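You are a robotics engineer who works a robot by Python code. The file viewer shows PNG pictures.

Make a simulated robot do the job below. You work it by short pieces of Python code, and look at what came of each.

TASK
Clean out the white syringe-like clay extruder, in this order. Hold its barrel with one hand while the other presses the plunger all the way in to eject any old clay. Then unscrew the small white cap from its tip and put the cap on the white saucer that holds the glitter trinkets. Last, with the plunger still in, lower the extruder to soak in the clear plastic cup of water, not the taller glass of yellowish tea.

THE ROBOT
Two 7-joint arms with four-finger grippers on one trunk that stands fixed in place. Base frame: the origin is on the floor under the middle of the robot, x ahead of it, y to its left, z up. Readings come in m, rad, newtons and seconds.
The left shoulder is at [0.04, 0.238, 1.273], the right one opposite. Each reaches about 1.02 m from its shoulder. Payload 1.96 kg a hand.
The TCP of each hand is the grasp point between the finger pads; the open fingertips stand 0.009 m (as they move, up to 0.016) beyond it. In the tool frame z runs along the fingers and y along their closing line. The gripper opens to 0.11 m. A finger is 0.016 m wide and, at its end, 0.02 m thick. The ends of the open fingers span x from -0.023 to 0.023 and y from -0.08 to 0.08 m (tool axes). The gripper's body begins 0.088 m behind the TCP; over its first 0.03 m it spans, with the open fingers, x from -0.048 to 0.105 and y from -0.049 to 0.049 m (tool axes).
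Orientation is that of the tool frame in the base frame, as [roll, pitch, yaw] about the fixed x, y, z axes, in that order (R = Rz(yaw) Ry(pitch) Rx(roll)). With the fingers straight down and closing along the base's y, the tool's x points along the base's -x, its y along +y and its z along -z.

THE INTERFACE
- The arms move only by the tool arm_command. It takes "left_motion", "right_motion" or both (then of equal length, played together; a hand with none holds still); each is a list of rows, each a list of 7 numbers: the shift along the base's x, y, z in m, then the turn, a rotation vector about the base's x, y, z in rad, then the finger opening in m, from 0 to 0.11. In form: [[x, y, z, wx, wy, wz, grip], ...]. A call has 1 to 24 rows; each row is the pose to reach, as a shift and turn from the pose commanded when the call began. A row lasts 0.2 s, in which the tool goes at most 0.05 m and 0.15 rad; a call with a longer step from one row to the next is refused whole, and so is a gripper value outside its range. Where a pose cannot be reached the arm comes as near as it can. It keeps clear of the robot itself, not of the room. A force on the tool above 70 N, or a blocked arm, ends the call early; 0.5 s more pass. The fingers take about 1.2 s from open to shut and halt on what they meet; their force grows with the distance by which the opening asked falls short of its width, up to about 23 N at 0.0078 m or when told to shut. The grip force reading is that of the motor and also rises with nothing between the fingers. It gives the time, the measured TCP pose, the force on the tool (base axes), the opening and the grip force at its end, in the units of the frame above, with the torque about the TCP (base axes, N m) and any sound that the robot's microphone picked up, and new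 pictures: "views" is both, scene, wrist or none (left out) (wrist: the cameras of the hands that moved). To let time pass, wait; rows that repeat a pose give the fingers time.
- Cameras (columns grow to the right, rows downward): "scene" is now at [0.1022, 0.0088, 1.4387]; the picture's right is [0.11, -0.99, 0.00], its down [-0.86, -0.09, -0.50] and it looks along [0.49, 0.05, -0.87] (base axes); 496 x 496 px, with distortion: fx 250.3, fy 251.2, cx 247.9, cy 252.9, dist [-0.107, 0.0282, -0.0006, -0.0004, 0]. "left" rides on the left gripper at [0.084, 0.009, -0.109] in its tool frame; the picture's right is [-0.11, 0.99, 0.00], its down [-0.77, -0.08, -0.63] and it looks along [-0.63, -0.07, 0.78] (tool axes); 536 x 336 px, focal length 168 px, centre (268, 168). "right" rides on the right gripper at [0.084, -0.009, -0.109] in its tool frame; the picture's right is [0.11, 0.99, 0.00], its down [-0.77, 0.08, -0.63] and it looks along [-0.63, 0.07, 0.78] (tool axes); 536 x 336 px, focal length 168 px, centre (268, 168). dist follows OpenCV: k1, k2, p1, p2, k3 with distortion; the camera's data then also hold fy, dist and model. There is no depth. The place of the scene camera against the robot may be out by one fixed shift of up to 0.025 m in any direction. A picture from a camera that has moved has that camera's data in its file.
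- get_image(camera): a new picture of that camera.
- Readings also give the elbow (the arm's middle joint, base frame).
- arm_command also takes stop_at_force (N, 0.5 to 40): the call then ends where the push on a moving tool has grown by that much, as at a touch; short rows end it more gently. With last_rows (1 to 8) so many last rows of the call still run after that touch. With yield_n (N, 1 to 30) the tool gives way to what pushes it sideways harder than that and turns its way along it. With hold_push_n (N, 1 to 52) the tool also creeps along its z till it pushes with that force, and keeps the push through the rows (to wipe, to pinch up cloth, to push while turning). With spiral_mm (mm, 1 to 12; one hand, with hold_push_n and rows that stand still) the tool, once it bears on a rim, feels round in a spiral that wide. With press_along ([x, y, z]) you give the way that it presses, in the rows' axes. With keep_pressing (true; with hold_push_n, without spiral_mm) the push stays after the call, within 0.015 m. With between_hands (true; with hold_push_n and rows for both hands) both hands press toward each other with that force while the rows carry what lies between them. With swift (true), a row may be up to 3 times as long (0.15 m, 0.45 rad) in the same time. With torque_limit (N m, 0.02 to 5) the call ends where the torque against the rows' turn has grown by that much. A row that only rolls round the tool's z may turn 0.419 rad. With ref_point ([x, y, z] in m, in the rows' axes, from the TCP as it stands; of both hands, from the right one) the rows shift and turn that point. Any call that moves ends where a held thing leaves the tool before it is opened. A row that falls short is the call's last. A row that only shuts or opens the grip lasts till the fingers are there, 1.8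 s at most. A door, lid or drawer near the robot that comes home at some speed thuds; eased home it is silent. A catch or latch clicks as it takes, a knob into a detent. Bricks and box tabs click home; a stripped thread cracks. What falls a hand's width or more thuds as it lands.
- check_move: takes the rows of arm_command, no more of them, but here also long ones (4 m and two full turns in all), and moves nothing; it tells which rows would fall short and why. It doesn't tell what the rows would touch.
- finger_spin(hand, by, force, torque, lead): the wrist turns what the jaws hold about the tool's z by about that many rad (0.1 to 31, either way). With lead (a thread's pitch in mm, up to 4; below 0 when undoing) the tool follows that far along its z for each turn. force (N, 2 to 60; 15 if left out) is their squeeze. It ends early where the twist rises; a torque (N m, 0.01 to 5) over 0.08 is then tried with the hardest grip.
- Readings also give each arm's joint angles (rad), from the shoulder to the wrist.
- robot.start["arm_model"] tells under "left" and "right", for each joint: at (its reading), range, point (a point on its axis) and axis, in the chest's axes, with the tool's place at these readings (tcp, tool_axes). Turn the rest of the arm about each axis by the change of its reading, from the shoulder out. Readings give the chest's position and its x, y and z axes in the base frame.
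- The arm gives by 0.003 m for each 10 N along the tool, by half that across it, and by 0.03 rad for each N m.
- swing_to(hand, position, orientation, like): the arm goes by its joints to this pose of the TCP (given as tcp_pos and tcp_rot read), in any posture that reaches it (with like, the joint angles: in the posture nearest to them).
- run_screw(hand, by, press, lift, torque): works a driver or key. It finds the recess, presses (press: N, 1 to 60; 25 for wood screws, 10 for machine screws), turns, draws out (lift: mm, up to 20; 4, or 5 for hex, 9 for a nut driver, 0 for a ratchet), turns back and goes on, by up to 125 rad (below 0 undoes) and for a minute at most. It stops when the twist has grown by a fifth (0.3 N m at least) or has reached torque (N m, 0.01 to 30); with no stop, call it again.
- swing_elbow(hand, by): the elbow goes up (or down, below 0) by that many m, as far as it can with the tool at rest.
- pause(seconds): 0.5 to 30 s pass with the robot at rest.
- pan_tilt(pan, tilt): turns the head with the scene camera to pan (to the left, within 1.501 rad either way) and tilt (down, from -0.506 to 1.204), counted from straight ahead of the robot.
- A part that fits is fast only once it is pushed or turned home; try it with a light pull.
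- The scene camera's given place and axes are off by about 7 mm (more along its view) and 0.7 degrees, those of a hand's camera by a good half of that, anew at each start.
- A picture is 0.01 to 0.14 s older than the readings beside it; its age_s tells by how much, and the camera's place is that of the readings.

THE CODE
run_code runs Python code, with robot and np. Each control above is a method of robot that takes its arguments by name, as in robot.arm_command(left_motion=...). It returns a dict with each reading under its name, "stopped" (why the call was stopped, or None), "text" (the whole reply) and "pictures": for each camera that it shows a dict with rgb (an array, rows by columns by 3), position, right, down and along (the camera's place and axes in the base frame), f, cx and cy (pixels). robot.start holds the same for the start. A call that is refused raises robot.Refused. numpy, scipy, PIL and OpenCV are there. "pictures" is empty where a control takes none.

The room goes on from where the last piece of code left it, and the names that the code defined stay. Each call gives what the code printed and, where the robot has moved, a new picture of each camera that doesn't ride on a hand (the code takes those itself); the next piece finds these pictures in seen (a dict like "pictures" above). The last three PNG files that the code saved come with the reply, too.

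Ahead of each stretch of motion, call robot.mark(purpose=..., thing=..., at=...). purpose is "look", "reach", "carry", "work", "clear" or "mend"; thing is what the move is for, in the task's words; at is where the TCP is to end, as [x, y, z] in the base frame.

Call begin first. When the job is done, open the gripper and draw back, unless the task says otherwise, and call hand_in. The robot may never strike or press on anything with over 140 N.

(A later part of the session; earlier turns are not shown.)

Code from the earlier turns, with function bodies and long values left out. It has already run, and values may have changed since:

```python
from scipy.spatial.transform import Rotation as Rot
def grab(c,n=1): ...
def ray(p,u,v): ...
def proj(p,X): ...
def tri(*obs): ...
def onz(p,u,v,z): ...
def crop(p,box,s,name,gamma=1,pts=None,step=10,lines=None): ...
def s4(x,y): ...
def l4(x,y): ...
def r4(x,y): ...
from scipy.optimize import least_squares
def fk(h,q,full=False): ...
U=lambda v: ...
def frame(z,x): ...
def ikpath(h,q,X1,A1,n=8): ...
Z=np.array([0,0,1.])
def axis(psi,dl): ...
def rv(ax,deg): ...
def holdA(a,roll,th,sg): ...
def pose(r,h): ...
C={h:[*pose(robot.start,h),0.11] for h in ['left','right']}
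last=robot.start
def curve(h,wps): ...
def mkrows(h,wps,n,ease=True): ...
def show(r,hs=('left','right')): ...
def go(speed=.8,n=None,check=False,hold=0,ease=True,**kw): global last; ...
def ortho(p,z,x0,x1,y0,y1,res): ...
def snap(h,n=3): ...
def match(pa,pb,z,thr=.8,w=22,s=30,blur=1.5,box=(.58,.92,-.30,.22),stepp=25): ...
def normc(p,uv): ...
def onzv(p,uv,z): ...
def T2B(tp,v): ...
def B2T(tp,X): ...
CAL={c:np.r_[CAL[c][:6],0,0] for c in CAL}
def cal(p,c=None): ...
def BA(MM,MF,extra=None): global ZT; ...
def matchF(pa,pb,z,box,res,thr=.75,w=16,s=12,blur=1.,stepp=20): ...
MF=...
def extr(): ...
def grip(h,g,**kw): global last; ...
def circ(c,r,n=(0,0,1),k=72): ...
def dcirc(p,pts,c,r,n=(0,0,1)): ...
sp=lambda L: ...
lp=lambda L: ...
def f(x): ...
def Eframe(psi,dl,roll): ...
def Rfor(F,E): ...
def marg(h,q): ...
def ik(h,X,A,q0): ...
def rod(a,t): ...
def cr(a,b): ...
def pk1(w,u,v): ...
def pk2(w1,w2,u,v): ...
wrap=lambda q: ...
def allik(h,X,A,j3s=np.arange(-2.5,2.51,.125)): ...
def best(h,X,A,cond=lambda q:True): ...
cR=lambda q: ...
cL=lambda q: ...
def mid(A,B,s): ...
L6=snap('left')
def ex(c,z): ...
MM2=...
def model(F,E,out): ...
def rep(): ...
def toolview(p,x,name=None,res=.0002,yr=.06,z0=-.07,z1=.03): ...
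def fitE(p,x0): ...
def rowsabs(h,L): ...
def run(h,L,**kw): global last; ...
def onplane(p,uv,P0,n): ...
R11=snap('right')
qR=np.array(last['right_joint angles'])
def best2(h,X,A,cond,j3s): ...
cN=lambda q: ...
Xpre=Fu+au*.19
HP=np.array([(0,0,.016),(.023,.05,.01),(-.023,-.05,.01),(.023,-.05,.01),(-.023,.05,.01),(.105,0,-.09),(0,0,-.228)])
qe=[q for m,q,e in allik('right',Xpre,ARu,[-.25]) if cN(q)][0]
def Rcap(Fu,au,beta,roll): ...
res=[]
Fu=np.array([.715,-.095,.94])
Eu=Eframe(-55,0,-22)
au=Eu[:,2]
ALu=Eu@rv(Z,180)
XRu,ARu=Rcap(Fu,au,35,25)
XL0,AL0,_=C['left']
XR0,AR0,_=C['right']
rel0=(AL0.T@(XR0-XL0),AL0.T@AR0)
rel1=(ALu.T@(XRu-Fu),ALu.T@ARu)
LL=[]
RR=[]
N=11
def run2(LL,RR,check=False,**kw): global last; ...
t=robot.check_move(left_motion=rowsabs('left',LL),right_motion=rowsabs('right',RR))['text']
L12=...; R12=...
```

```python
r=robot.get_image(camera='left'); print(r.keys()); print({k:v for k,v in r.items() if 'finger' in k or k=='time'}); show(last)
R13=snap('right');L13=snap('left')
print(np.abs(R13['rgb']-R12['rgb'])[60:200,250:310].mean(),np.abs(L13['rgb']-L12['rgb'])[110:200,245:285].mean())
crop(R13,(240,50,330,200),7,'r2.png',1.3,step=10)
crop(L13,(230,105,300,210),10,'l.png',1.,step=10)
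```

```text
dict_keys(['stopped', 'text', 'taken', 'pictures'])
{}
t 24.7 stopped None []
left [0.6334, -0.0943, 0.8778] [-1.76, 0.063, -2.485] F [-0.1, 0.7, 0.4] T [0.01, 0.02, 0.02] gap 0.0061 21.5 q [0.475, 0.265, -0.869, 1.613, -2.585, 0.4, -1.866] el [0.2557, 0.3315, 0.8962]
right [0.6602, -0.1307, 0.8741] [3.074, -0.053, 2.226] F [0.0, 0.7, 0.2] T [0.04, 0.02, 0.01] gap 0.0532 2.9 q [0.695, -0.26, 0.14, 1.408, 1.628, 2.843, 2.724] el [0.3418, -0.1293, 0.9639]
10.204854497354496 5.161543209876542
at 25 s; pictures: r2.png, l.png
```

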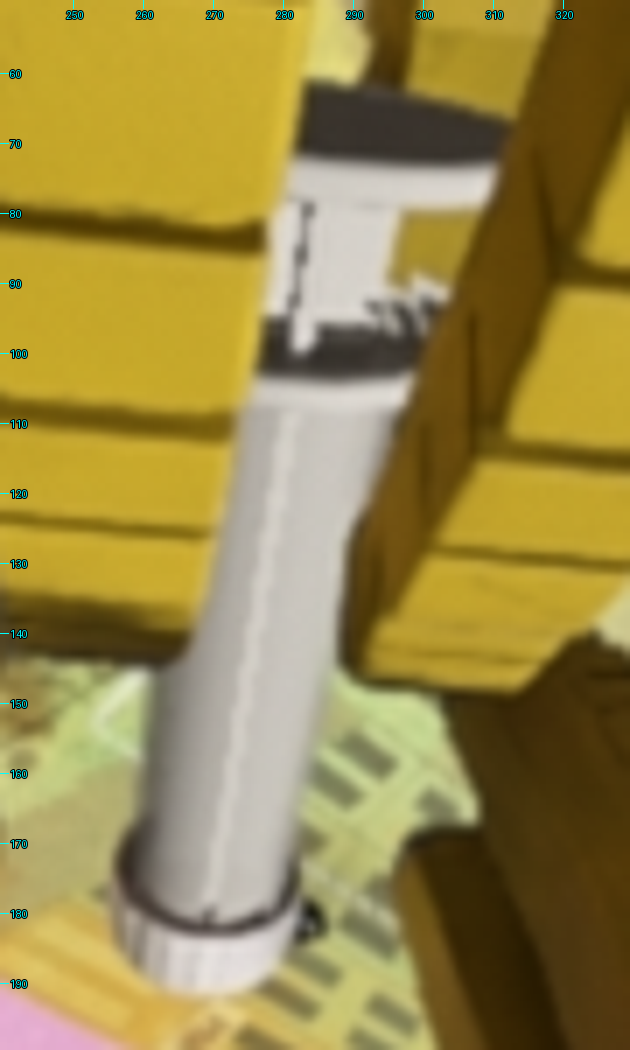

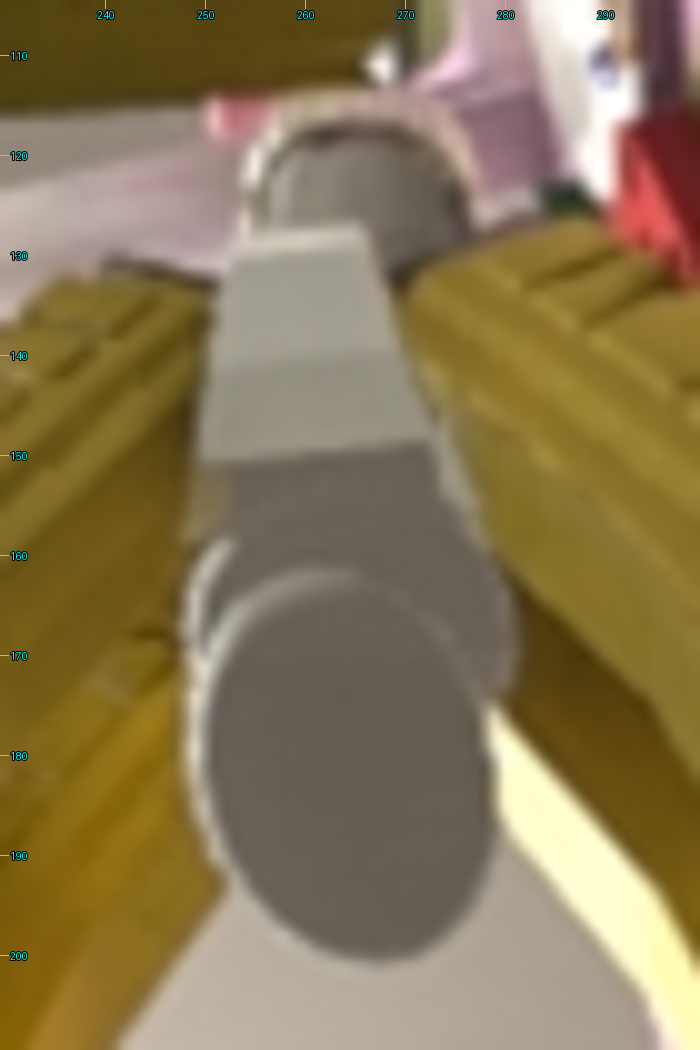

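```python
def ex2(c,z):
    out=ex(c,z)
    p=cal(L6,c['left'])
    for uv,x in [((242,130.3),.023),((282,127),.023),((253,161),-.007),((274,161.3),-.007)]:
        o,d=ray(p,*uv); o=B2T(L6['tool'],o); d=d@L6['tool'][1]; out.append(((o+d*(.012-o[2])/d[2])[0]-x)/.0004)
    return out
BA(MM2[:-1],MF,ex2)
cr_,cl_=cal(R13),cal(L13); tl=L13['tool']
qr=lambda L:[(240+x/7-.5,50+y/7-.5) for x,y in L]; ql=lambda L:[(230+x/10-.5,105+y/10-.5) for x,y in L]
capA=qr([(112,870),(125,905),(160,928),(205,936),(250,929),(285,905),(300,872)]); capB=qr([(120,945),(145,980),(200,996),(250,987),(282,955)])
capL=ql([(240,200),(252,140),(290,103),(350,88),(420,103),(462,142),(478,205)]); flL=ql([(180,620),(195,565),(518,640),(505,590)]); flR=qr([(270,373),(330,380),(400,374)])
def f(x):
    Fq=T2B(tl,x[:3]); a=tl[1]@U([x[3],x[4],1])
    return np.r_[dcirc(cr_,capA,Fq+a*.0724,.0125,a),dcirc(cr_,capB,Fq+a*.0848,.0125,a),dcirc(cl_,capL,Fq+a*.078,.0125,a),dcirc(cl_,flL,Fq,.0127,a),dcirc(cr_,flR,Fq,.0127,a),x[0]/.001,x[1]/.001]
s=least_squares(f,[0,0,-.012,0,0],x_scale=.01); print(s.x,s.fun); EX=s.x
print('cap centre in left tool',EX[:3]+.0786*U([EX[3],EX[4],1]))
```

```text
[202, 43, 72, 62, 97, 46, 92, 67, 29, 30] 0.7643850149434612 0.7613251467908049 0.0006558115783375394
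scene [ 0.0127 -0.012  -0.0043 -0.0153 -0.0044 -0.0017 -0.0086 -0.0052] [0.001  0.001  0.003  0.0011 0.0011 0.0009 0.0029 0.0021]
left [ 0.0036 -0.0001  0.0048 -0.0015 -0.0022  0.0107 -0.0178 -0.0044] [0.0003 0.0003 0.0015 0.0013 0.0009 0.001  0.0028 0.0012]
right [-0.0015 -0.0043 -0.0059  0.0041  0.0006  0.0098 -0.0057 -0.0019] [0.0003 0.0006 0.0007 0.0008 0.0011 0.0008 0.0018 0.0006]
[ 0.003  -0.0003 -0.0154 -0.0225 -0.0013] [ 1.8525  0.9776  0.6364  0.3169  0.4264  1.3303  2.1996  2.2791  0.7653  0.1486  1.2829  1.9174  0.919   2.7628  3.4175  3.3139  3.0674  2.2949  0.6991
  1.2473  3.4674  0.3913  1.2592  3.2319  1.4738  2.7205  2.98   -0.271 ]
cap centre in left tool [ 0.0012 -0.0004  0.0632]
at 25 s; pictures: none, as the robot has not moved
```

```python
CAL['right']=np.array([-0.0021,-0.0016,-0.0028,0.0035,-0.0003,0.0072,-0.0077,-0.0031])
q8=lambda L:[(220+x/7-.5,70+y/7-.5) for x,y in L]
cA8=q8([(246,795),(262,828),(295,847),(335,853),(380,845),(410,822),(422,795)]); cB8=q8([(255,865),(280,893),(325,907),(370,899),(403,872)])
for nm,p,A_,B_,rib in [('before',R11,cA8,cB8,(277.6,119.5)),('after',R13,capA,capB,(282.2,99.5))]:
    cp=cal(p); tl=p['tools']['left']
    def f(x):
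        c=T2B(tl,[x[0],x[2],x[1]]); a=tl[1][:,2]
        return np.r_[dcirc(cp,A_,c-a*.0062,.0125,a),dcirc(cp,B_,c+a*.0062,.0125,a),(x[2]-.001)/.0003]
    s=least_squares(f,[0,.07,0],x_scale=.01)
    print(nm,'cap x,z,y',s.x,np.abs(s.fun).max(),'rib',B2T(tl,onplane(cp,rib,T2B(tl,[0,-.007,0]),tl[1][:,1])))
for uv in [(267.3,142),(288.3,143.5),(238.5,141),(316,147)]: print(B2T(tl,onplane(cp,uv,T2B(tl,[0,-.016,0]),tl[1][:,1])))
```

```text
before cap x,z,y [0.0007 0.0808 0.001 ] 0.5317896501433312 rib [ 0.0008 -0.007   0.0008]
after cap x,z,y [-0.0004  0.069   0.001 ] 0.689711068539756 rib [-0.0005 -0.007  -0.0128]
[ 0.0059 -0.016   0.0126]
[-0.0082 -0.016   0.0125]
[ 0.025  -0.016   0.0137]
[-0.0276 -0.016   0.0136]
at 25 s; pictures: none, as the robot has not moved
```

```python
XRu,ARu=Rcap(Fu-au*.0115,au,35,25)
rel1=(ALu.T@(XRu-Fu),ALu.T@ARu)
LL=[];RR=[]
for s in (1-np.cos(np.linspace(0,np.pi,N+1)[1:]))/2:
    Xl=XL0+(Fu-XL0)*s; Al=mid(AL0,ALu,s); Ar=mid(AR0,ARu,s)
    Xr=Xl+Al@(rel0[0]+(rel1[0]-rel0[0])*s)-Ar[:,2]*.012*np.sin(np.pi*s)
    LL.append((Xl,Al,0.)); RR.append((Xr,Ar,.052 if s<.9 else .038))
robot.mark(purpose='reach',thing='small white cap',at=XRu.tolist())
r=run2(LL,RR)
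R14=snap('right');L14=snap('left');S14=snap('scene')
crop(R14,(190,30,360,200),6,'r2.png',1.1,step=10)
crop(L14,(180,60,350,220),6,'l.png',1.,step=10)
crop(S14,(230,100,360,200),8,'s.png',1.3,step=10)
```

```text
t 27.4 stopped None []
left [0.7166, -0.0944, 0.939] [-1.571, -0.383, -2.527] F [-0.4, 0.4, 0.4] T [-0.04, 0.0, -0.05] gap 0.0061 21.4 q [0.927, 0.354, -1.405, 1.361, -1.798, -0.229, -1.417] el [0.3836, 0.359, 1.0199]
right [0.7641, -0.1643, 0.9365] [2.627, -0.542, 2.466] F [0.0, 0.1, 0.6] T [0.0, 0.02, 0.0] gap 0.0398 3.3 q [1.115, -0.131, 0.782, 0.752, 2.096, 2.52, 2.735] el [0.4459, -0.2038, 1.1021]
at 27 s; pictures: scene, r2.png, l.png, s.png
```

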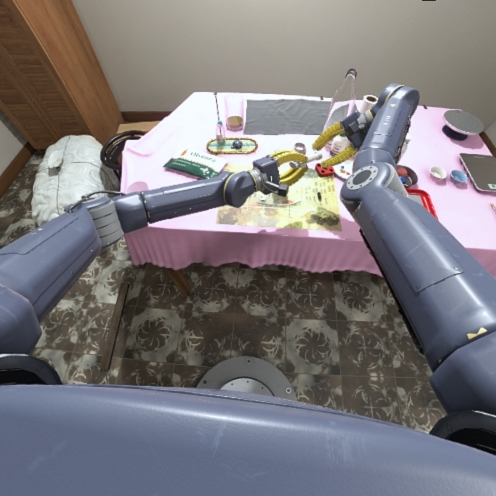

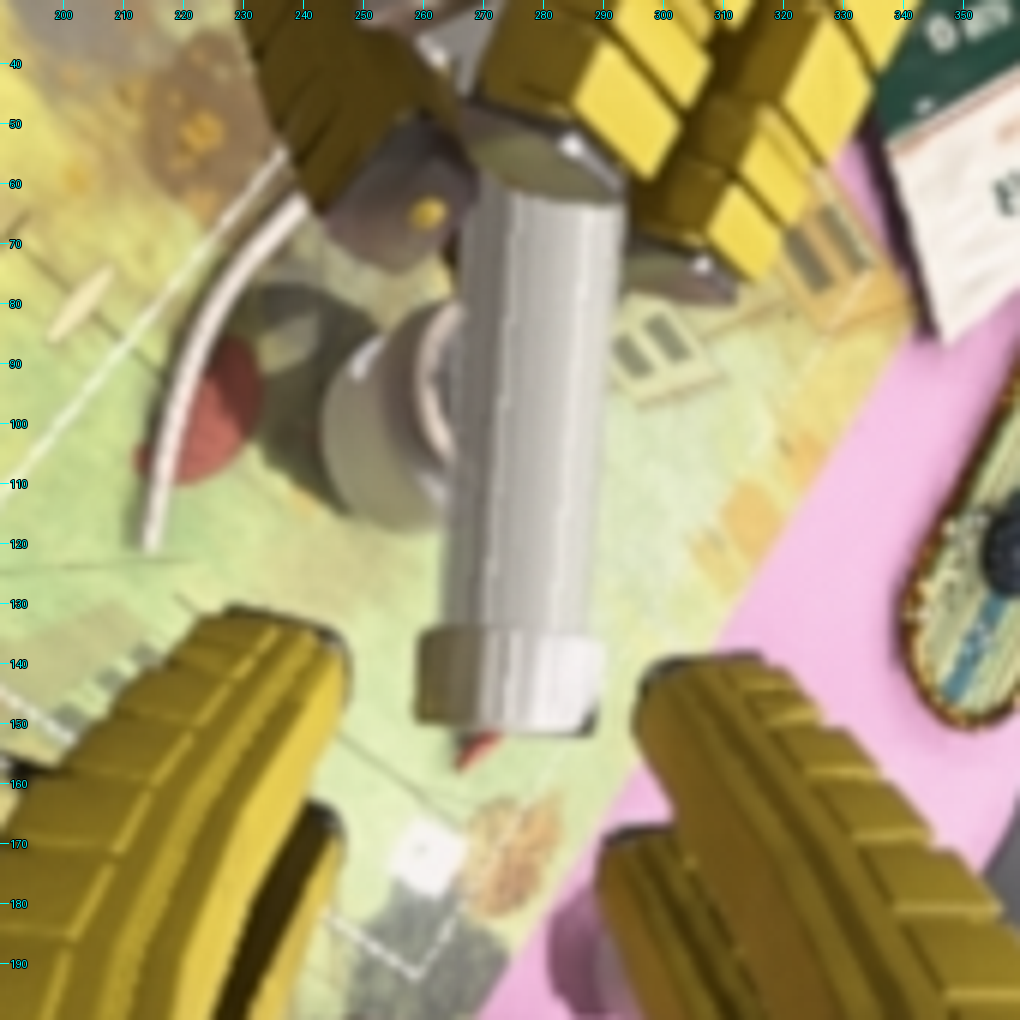

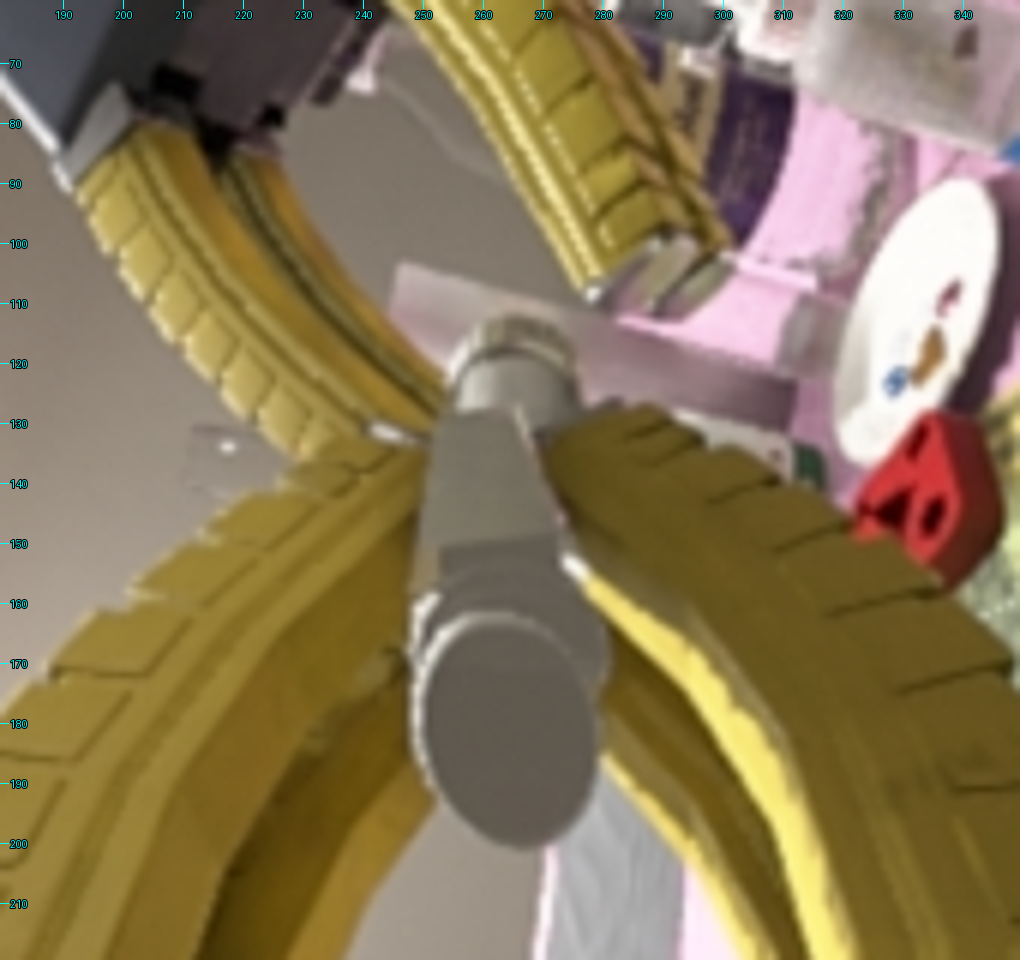

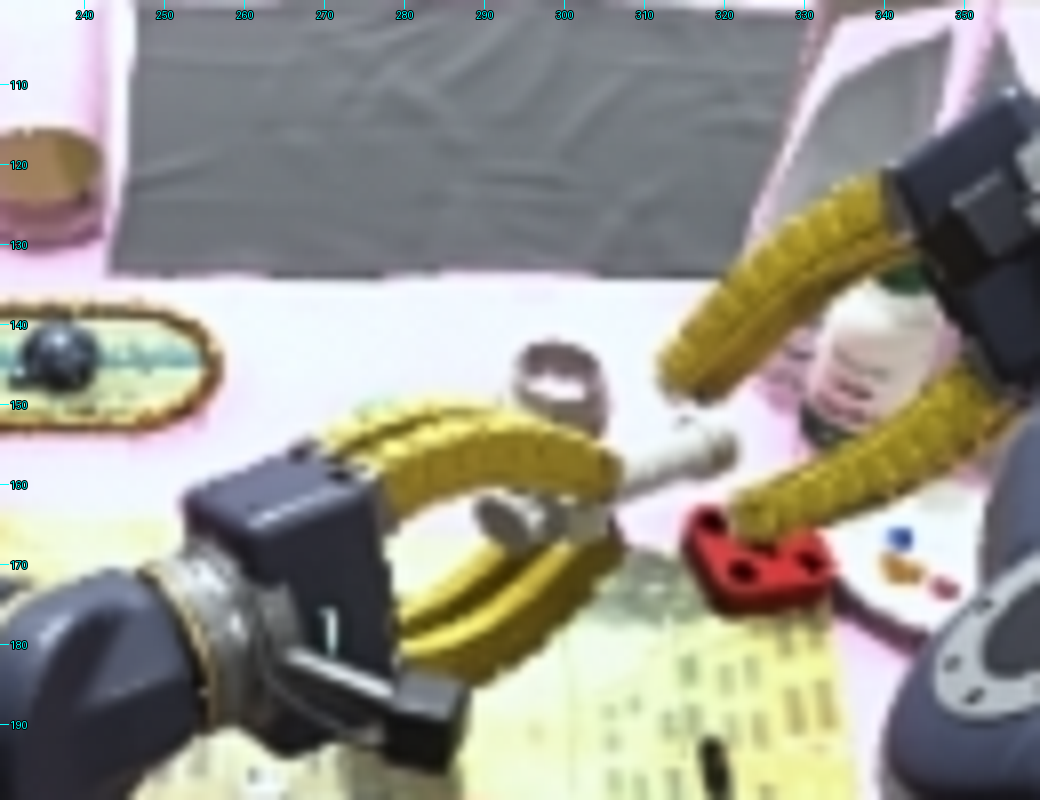

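```python
tr=R14['tool']; tl=L14['tool']
capc=T2B(tl,[0,0,.068])
print('kin cap in right',B2T(tr,capc))
cp=cal(R14); o,d=ray(cp,274.2,143); 
for dia in [.0245,.0255]:
    z=cp['f']*dia/30.5; print(dia,B2T(tr,o+d*z/(d@cp['along'])))
for uv,y in [((247.8,143),-.0199),((295.3,148.5),.0199)]: print('apex',B2T(tr,onplane(cp,uv,T2B(tr,[.015,0,0]),tr[1][:,0])))
Ls=[circ(T2B(tl,[0,0,.062]),.0125,tl[1][:,2]),circ(T2B(tl,[0,0,.0745]),.0125,tl[1][:,2])]
for y in (-1,1):
    Ls.append(T2B(tr,[(.007,y*.02,.006),(.023,y*.02,.006),(.023,y*.036,.015),(.007,y*.036,.015),(.007,y*.02,.006)]))
Ls.append(T2B(tr,[(.015,-.02,.006),(.015,.02,.006)]))
crop(cal(L14),(230,85,310,150),12,'l.png',1.,lines=Ls)
crop(cp,(220,110,330,180),9,'r2.png',1.,lines=Ls)
```

```text
kin cap in right [0.0145 0.0024 0.008 ]
0.0245 [0.0189 0.002  0.0071]
0.0255 [0.0161 0.0026 0.0119]
apex [ 0.015  -0.0193  0.0102]
apex [0.015  0.0202 0.0078]
at 27 s; pictures: l.png, r2.png
```

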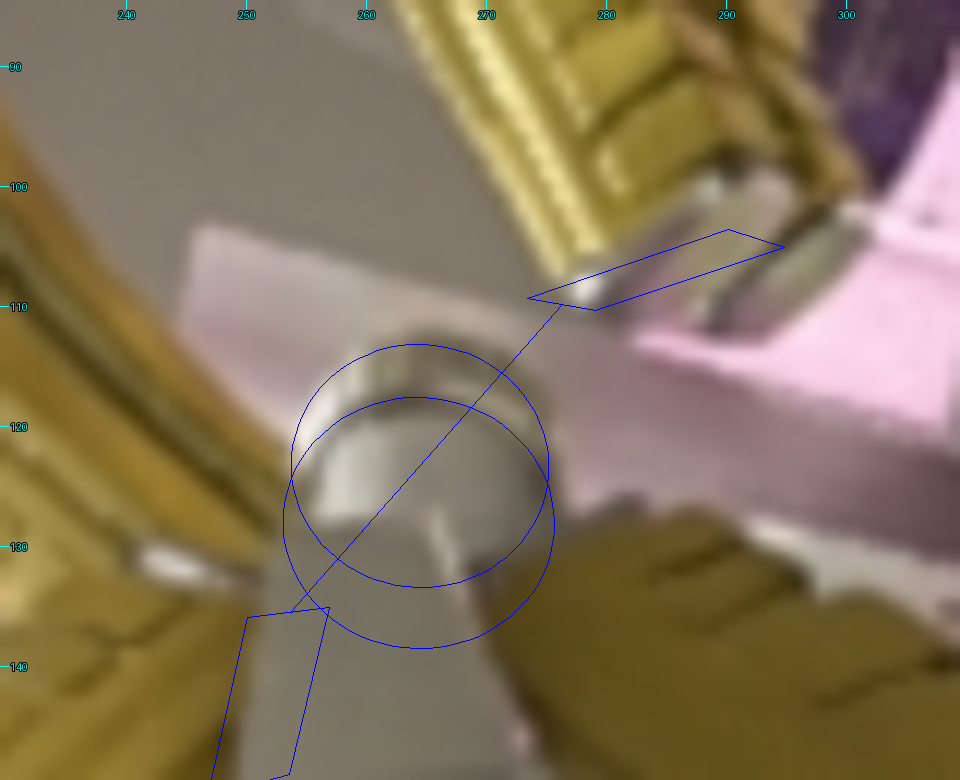

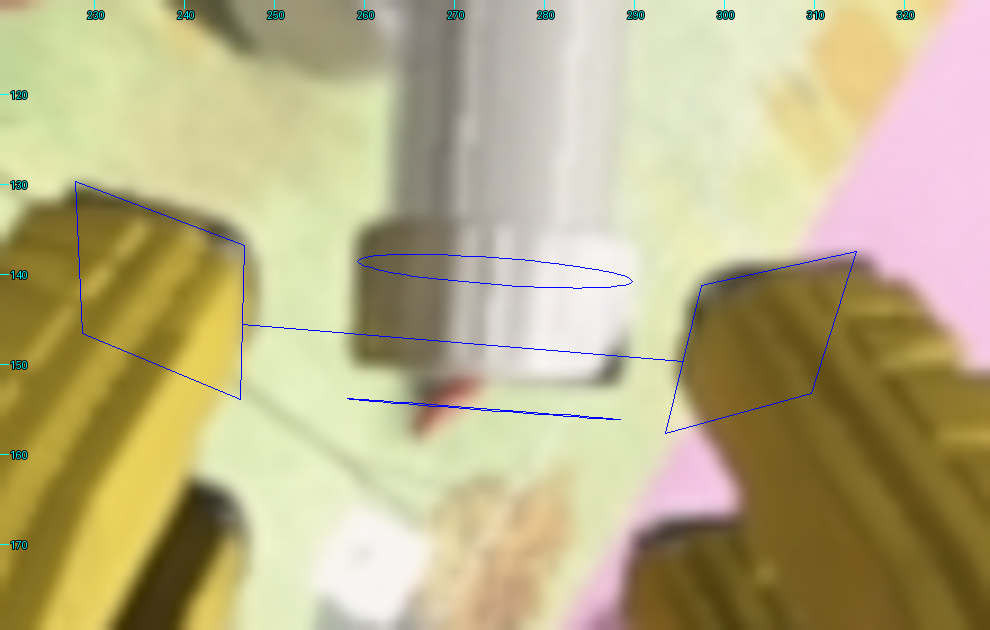

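```python
X=tr[0]+tr[1]@[.0016,.002,.0047]
r=run('right',[(X,ARu,.033)])
r=grip('right',0.)
if r['stopped']: r=grip('right',0.)
def rep():
    for h in ['left','right']: print(h,'pos',(np.array(last[h+'_tcp_pos'])-Fu)@Ew,'F',np.array(last[h+'_wrist_force'])@Ew,'T',np.array(last[h+'_ft_torque'])@Ew)
Ew=frame(au,ARu[:,1])
rep()
R15=snap('right');L15=snap('left')
crop(R15,(190,30,360,200),6,'r2.png',1.1,step=10)
crop(L15,(210,80,320,210),8,'l.png',1.,step=10)
```

```text
t 28.1 stopped None []
left [0.7164, -0.0946, 0.9392] [-1.571, -0.383, -2.527] F [0.3, 0.5, 0.2] T [0.0, -0.03, 0.0] gap 0.0061 22.2 q [0.927, 0.354, -1.405, 1.363, -1.798, -0.227, -1.417] el [0.3836, 0.359, 1.0199]
right [0.7646, -0.1609, 0.9343] [2.627, -0.542, 2.466] F [0.7, 0.7, 0.4] T [-0.01, -0.01, 0.01] gap 0.0345 4.6 q [1.119, -0.133, 0.789, 0.744, 2.1, 2.503, 2.745] el [0.4456, -0.2028, 1.1016]
t 28.9 stopped None []
right [0.7647, -0.1613, 0.9346] [2.627, -0.542, 2.466] F [0.5, -0.2, 1.2] T [0.01, 0.03, 0.02] gap 0.0239 22.9 q [1.119, -0.133, 0.789, 0.744, 2.1, 2.503, 2.745] el [0.4494, -0.2016, 1.1023]
left pos [ 0.0006 -0.0017  0.0001] F [-0.1541 -1.8039 -0.5406] T [ 0.0306 -0.0584  0.0123]
right pos [ 0.0002 -0.006   0.0828] F [0.7744 0.963  0.4506] T [ 0.0315  0.0074 -0.0188]
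at 29 s; pictures: scene, r2.png, l.png
```

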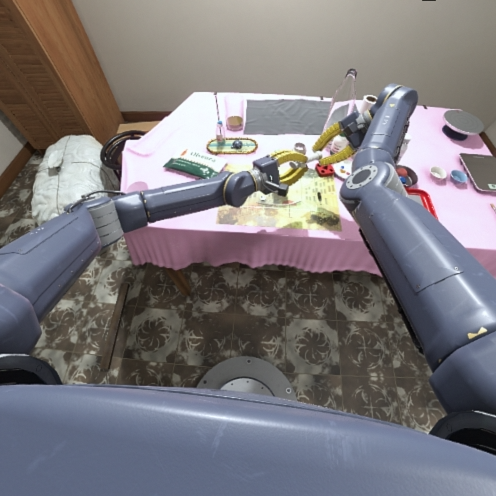

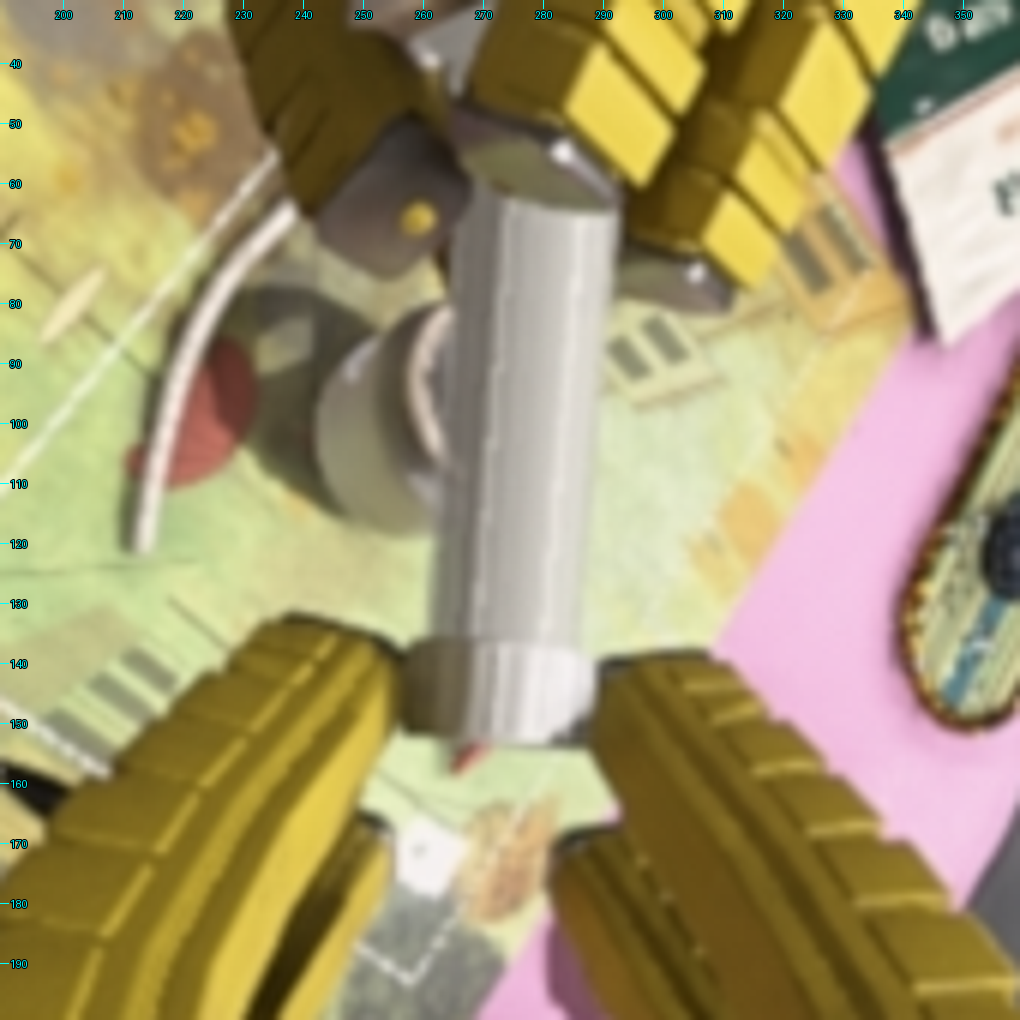

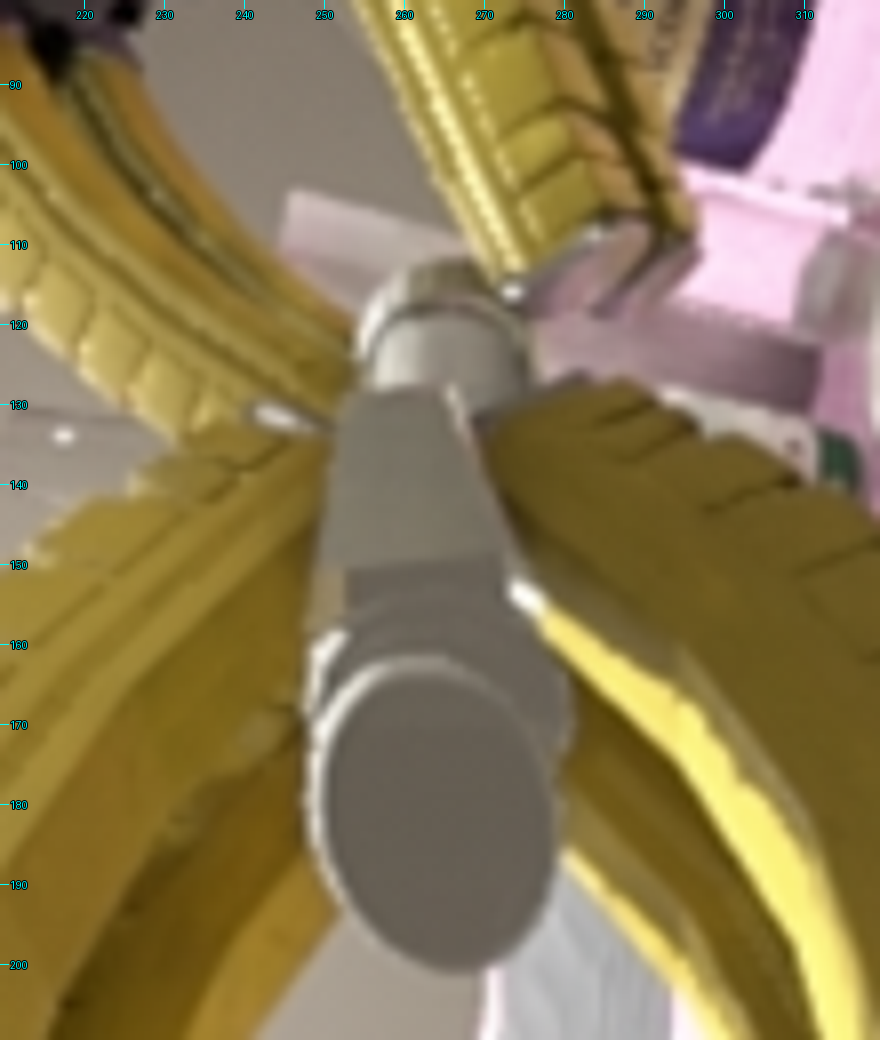

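```python
robot.mark(purpose='work',thing='small white cap (unscrew)',at=Fu.tolist())
def roll(angs,pitch=.002,**kw):
    X,A,g=C['left']
    return run('left',[(X+au*pitch*t/(2*np.pi),Rot.from_rotvec(au*t).as_matrix()@A,g) for t in angs],**kw)
r=roll([-.06,-.16,-.28,-.4,-.5]); rep()
def look(k=''):
    global Rn,Ln
    Rn=snap('right');Ln=snap('left')
    crop(Rn,(190,30,360,200),6,'r2.png',1.1,step=10)
    crop(Ln,(210,80,320,210),6,'l.png',1.,step=10)
look()
```

```text
t 30.3 stopped None []
left [0.7156, -0.0935, 0.9397] [-1.568, -0.886, -2.532] F [-2.6, 0.5, 0.5] T [-0.01, -0.11, -0.08] gap 0.0061 22.0 q [0.965, 0.36, -1.473, 1.363, -1.712, -0.279, -0.929] el [0.3932, 0.3647, 1.0332]
right [0.7647, -0.1611, 0.9341] [2.628, -0.544, 2.462] F [2.2, -0.2, -0.1] T [0.0, 0.1, -0.09] gap 0.0239 23.2 q [1.119, -0.133, 0.791, 0.744, 2.1, 2.501, 2.751] el [0.4494, -0.2016, 1.1023]
left pos [ 0.0011 -0.0008 -0.0009] F [-1.459   1.232  -1.9009] T [-0.0984 -0.0424  0.0844]
right pos [ 0.     -0.0065  0.0827] F [ 1.4871 -0.8038  1.4257] T [ 0.0139 -0.1058 -0.0819]
at 30 s; pictures: scene, r2.png, l.png
```

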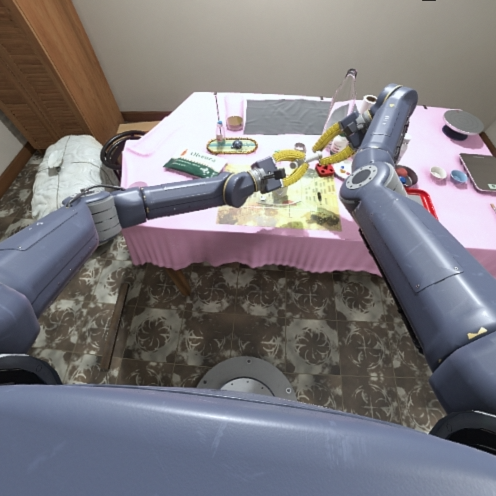

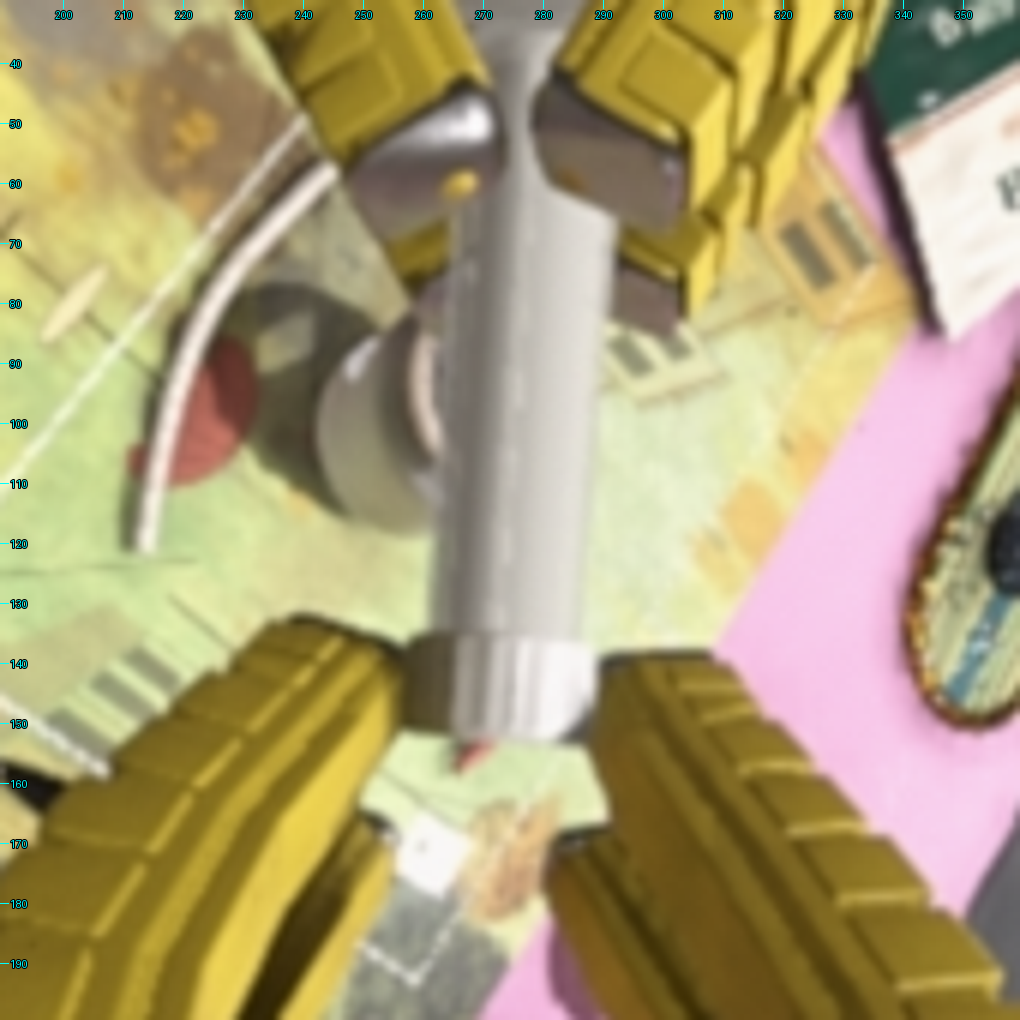

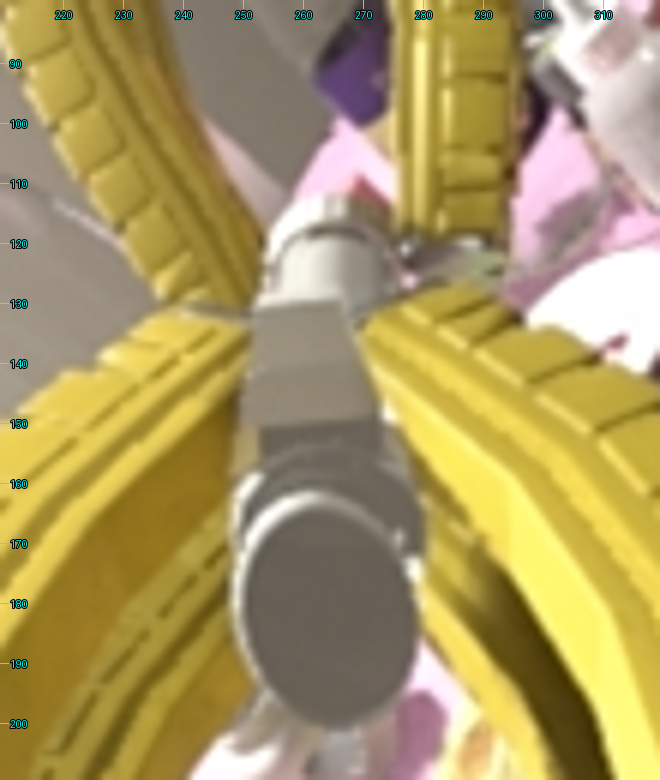

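```python
angs=-np.cumsum([.14,.26]+[.32]*7+[.26,.14])
try: r=roll(angs,.003)
except robot.Refused as e:
    print(e); r=roll(angs,0.)
rep(); look()
```

```text
t 32.9 stopped None []
left [0.715, -0.0923, 0.9391] [1.569, 0.784, 0.61] F [-0.4, 0.4, -0.8] T [0.05, 0.02, -0.01] gap 0.0061 21.1 q [1.014, 0.365, -1.562, 1.367, -1.595, -0.351, 2.087] el [0.4002, 0.366, 1.048]
right [0.7646, -0.1612, 0.9344] [2.627, -0.543, 2.467] F [0.4, -0.3, -0.5] T [-0.03, 0.0, -0.02] gap 0.0239 22.6 q [1.119, -0.133, 0.789, 0.742, 2.1, 2.503, 2.745] el [0.4494, -0.2016, 1.1023]
left pos [ 0.001  -0.0015 -0.0022] F [-0.4271 -0.6835 -0.5571] T [ 0.0433 -0.0312  0.0123]
right pos [ 0.     -0.0062  0.0827] F [-0.0703 -0.5189  0.4752] T [-0.0307 -0.0077 -0.0172]
at 33 s; pictures: scene, r2.png, l.png
```

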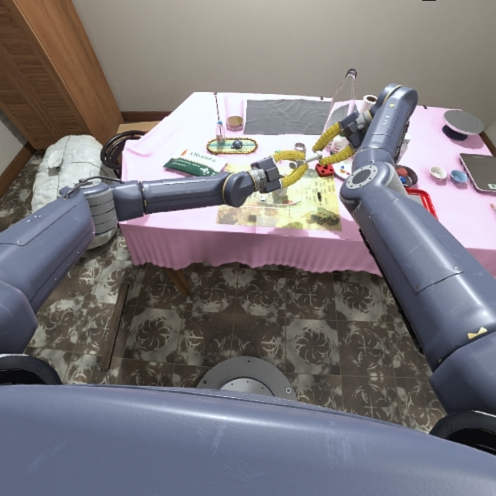

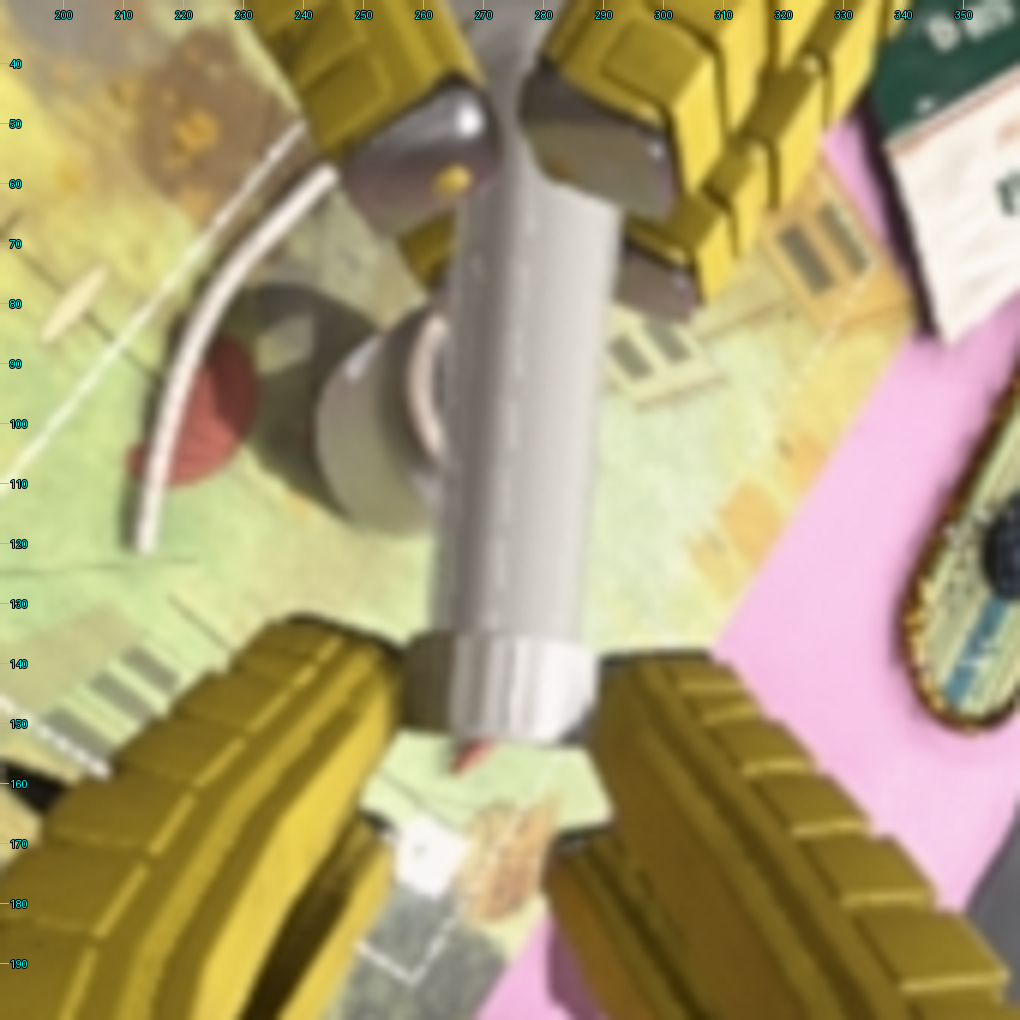

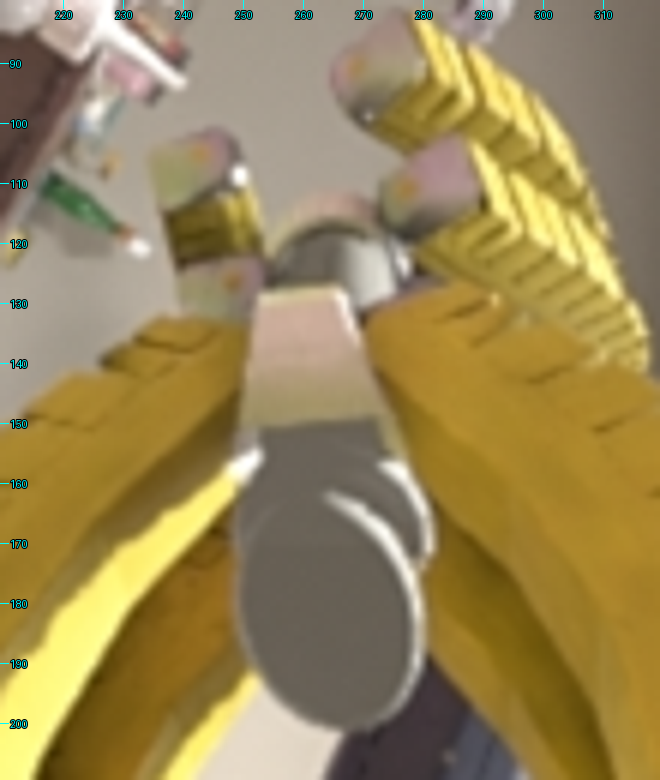

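```python
X,A,g=C['left']
L=[(X+au*.003*t/(2*np.pi),Rot.from_rotvec(au*t).as_matrix()@A,g) for t in [-.15,-.42,-.68,-.8]]
Xe,Ae,_=L[-1]
L+=[(Xe-au*.002,Ae,g)]+[(Xe-au*.0035,Ae,g)]*2
r=run('left',L); rep(); look()
```

```text
t 34.3 stopped None []
left [0.7128, -0.0912, 0.9402] [-1.845, 1.557, -2.808] F [2.6, -2.8, -1.3] T [0.06, 0.01, 0.03] gap 0.0061 21.5 q [1.016, 0.372, -1.562, 1.375, -1.583, -0.342, 2.873] el [0.4001, 0.3683, 1.0488]
right [0.7637, -0.1594, 0.9344] [2.624, -0.543, 2.468] F [-2.5, 2.9, 0.7] T [0.01, 0.02, 0.03] gap 0.0238 23.0 q [1.117, -0.134, 0.787, 0.745, 2.1, 2.505, 2.744] el [0.4503, -0.2012, 1.0993]
left pos [ 0.0004  0.     -0.0044] F [-0.0747 -1.3996  3.7849] T [0.0624 0.004  0.0262]
right pos [ 0.0003 -0.0063  0.0807] F [-0.0527  0.7969 -3.8095] T [ 0.0305  0.0189 -0.0106]
at 34 s; pictures: scene, r2.png, l.png
```

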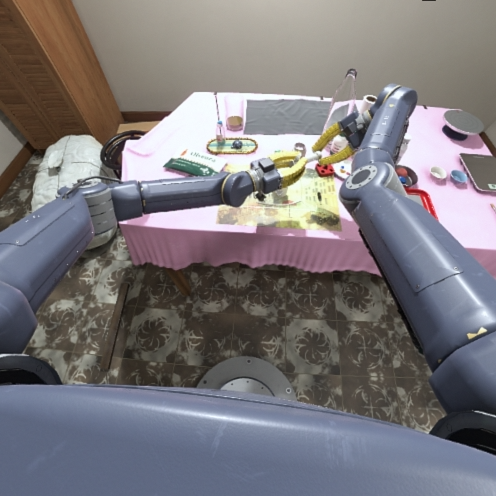

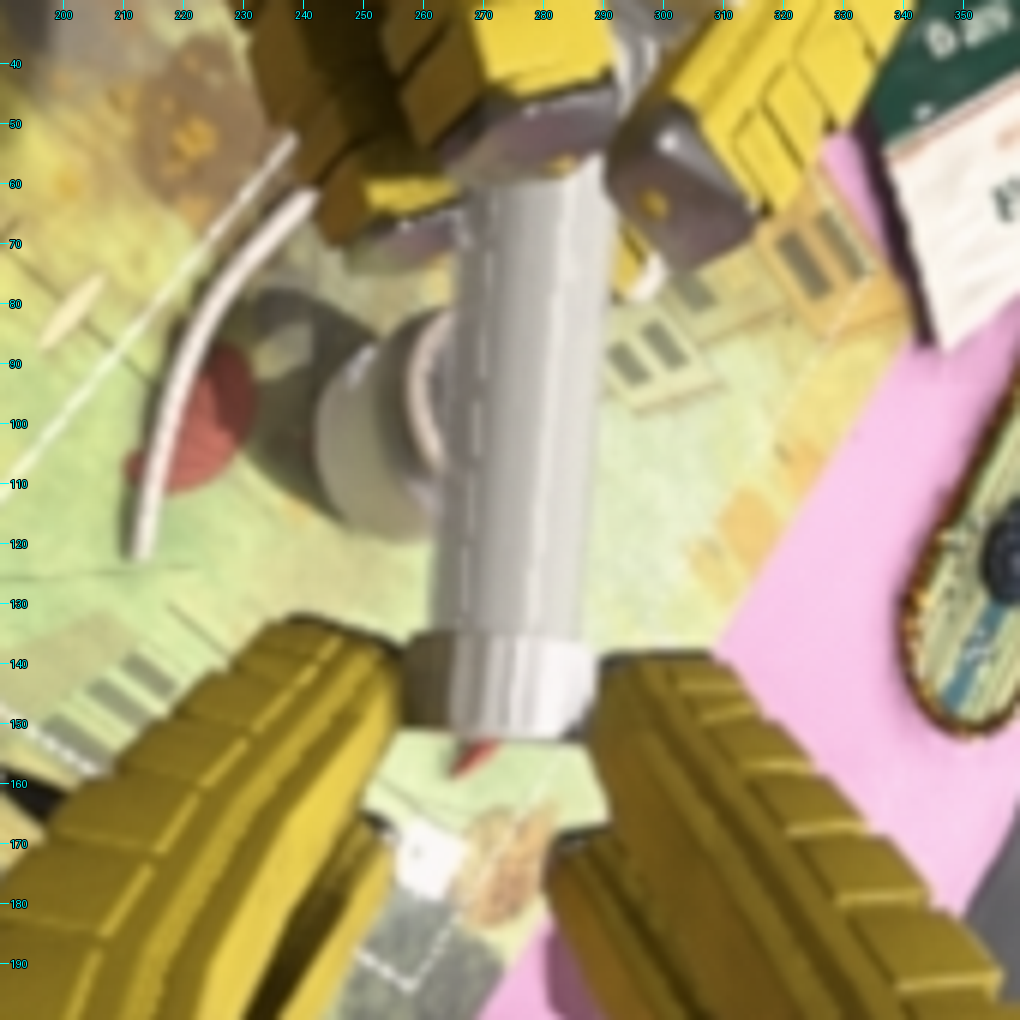

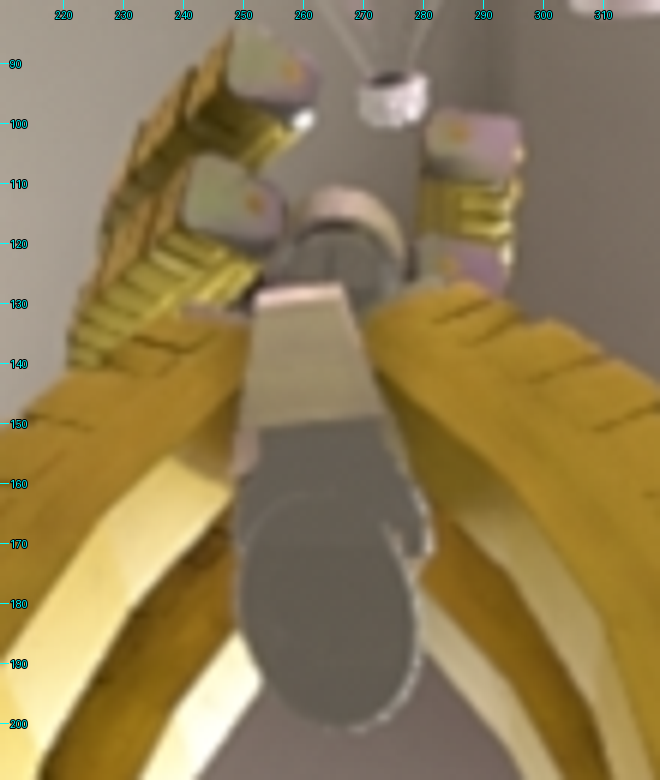

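```python
XRc=C['right'][0].copy()
r=run2([(Xe,Ae,0.)],[(XRc,ARu,.036)])
if r['right_finger_gap']<.033: r=grip('right',.036)
def rollraw(angs,pitch=0.,extra=[],**kw):
    global last
    X,A,g=C['left']
    rows=[[*map(float,au*pitch*t/(2*np.pi)),*map(float,au*t),g] for t in angs]
    b=np.array(rows[-1])
    rows+=[list(map(float,b+np.r_[-au*d,0,0,0,0])) for d in extra]
    r=robot.arm_command(left_motion=rows,**kw); last=r
    C['left']=[X+rows[-1][:3],Rot.from_rotvec(rows[-1][3:6]).as_matrix()@A,g] if not r['stopped'] else [*pose(r,'left'),g]
    show(r); return r
prof=np.cumsum([.15,.3]+[.39]*12+[.3,.15]); print(prof[-1])
r=rollraw(prof)
rep(); look()
```

```text
t 35.1 stopped None []
left [0.7141, -0.0925, 0.9391] [-1.798, 1.56, -2.76] F [-0.3, 0.1, 0.0] T [0.02, 0.01, -0.03] gap 0.0061 21.4 q [1.018, 0.367, -1.564, 1.368, -1.59, -0.346, 2.88] el [0.4008, 0.3652, 1.0499]
right [0.7646, -0.1622, 0.9361] [2.626, -0.543, 2.469] F [0.2, -0.2, 0.7] T [0.01, 0.03, 0.01] gap 0.0375 3.3 q [1.119, -0.131, 0.789, 0.742, 2.1, 2.505, 2.744] el [0.4478, -0.2016, 1.1006]
5.58
t 38.9 stopped None []
left [0.7143, -0.0936, 0.9382] [-1.562, 0.852, -2.524] F [0.3, -0.2, -0.4] T [-0.02, 0.0, 0.0] gap 0.0061 21.3 q [0.859, 0.342, -1.286, 1.365, -2.135, -0.15, -2.438] el [0.3692, 0.3589, 1.001]
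right [0.7646, -0.1619, 0.936] [2.626, -0.543, 2.469] F [0.8, 0.3, -0.4] T [0.03, -0.01, -0.01] gap 0.0375 3.5 q [1.119, -0.131, 0.789, 0.742, 2.1, 2.505, 2.744] el [0.4478, -0.2016, 1.1006]
left pos [-0.0006 -0.0017 -0.0015] F [-0.0503 -0.4179  0.3359] T [-0.0148  0.0069 -0.0115]
right pos [ 0.0004 -0.0046  0.0833] F [ 0.5808 -0.7122  0.2131] T [ 0.0128 -0.017   0.0254]
at 39 s; pictures: scene, r2.png, l.png
```

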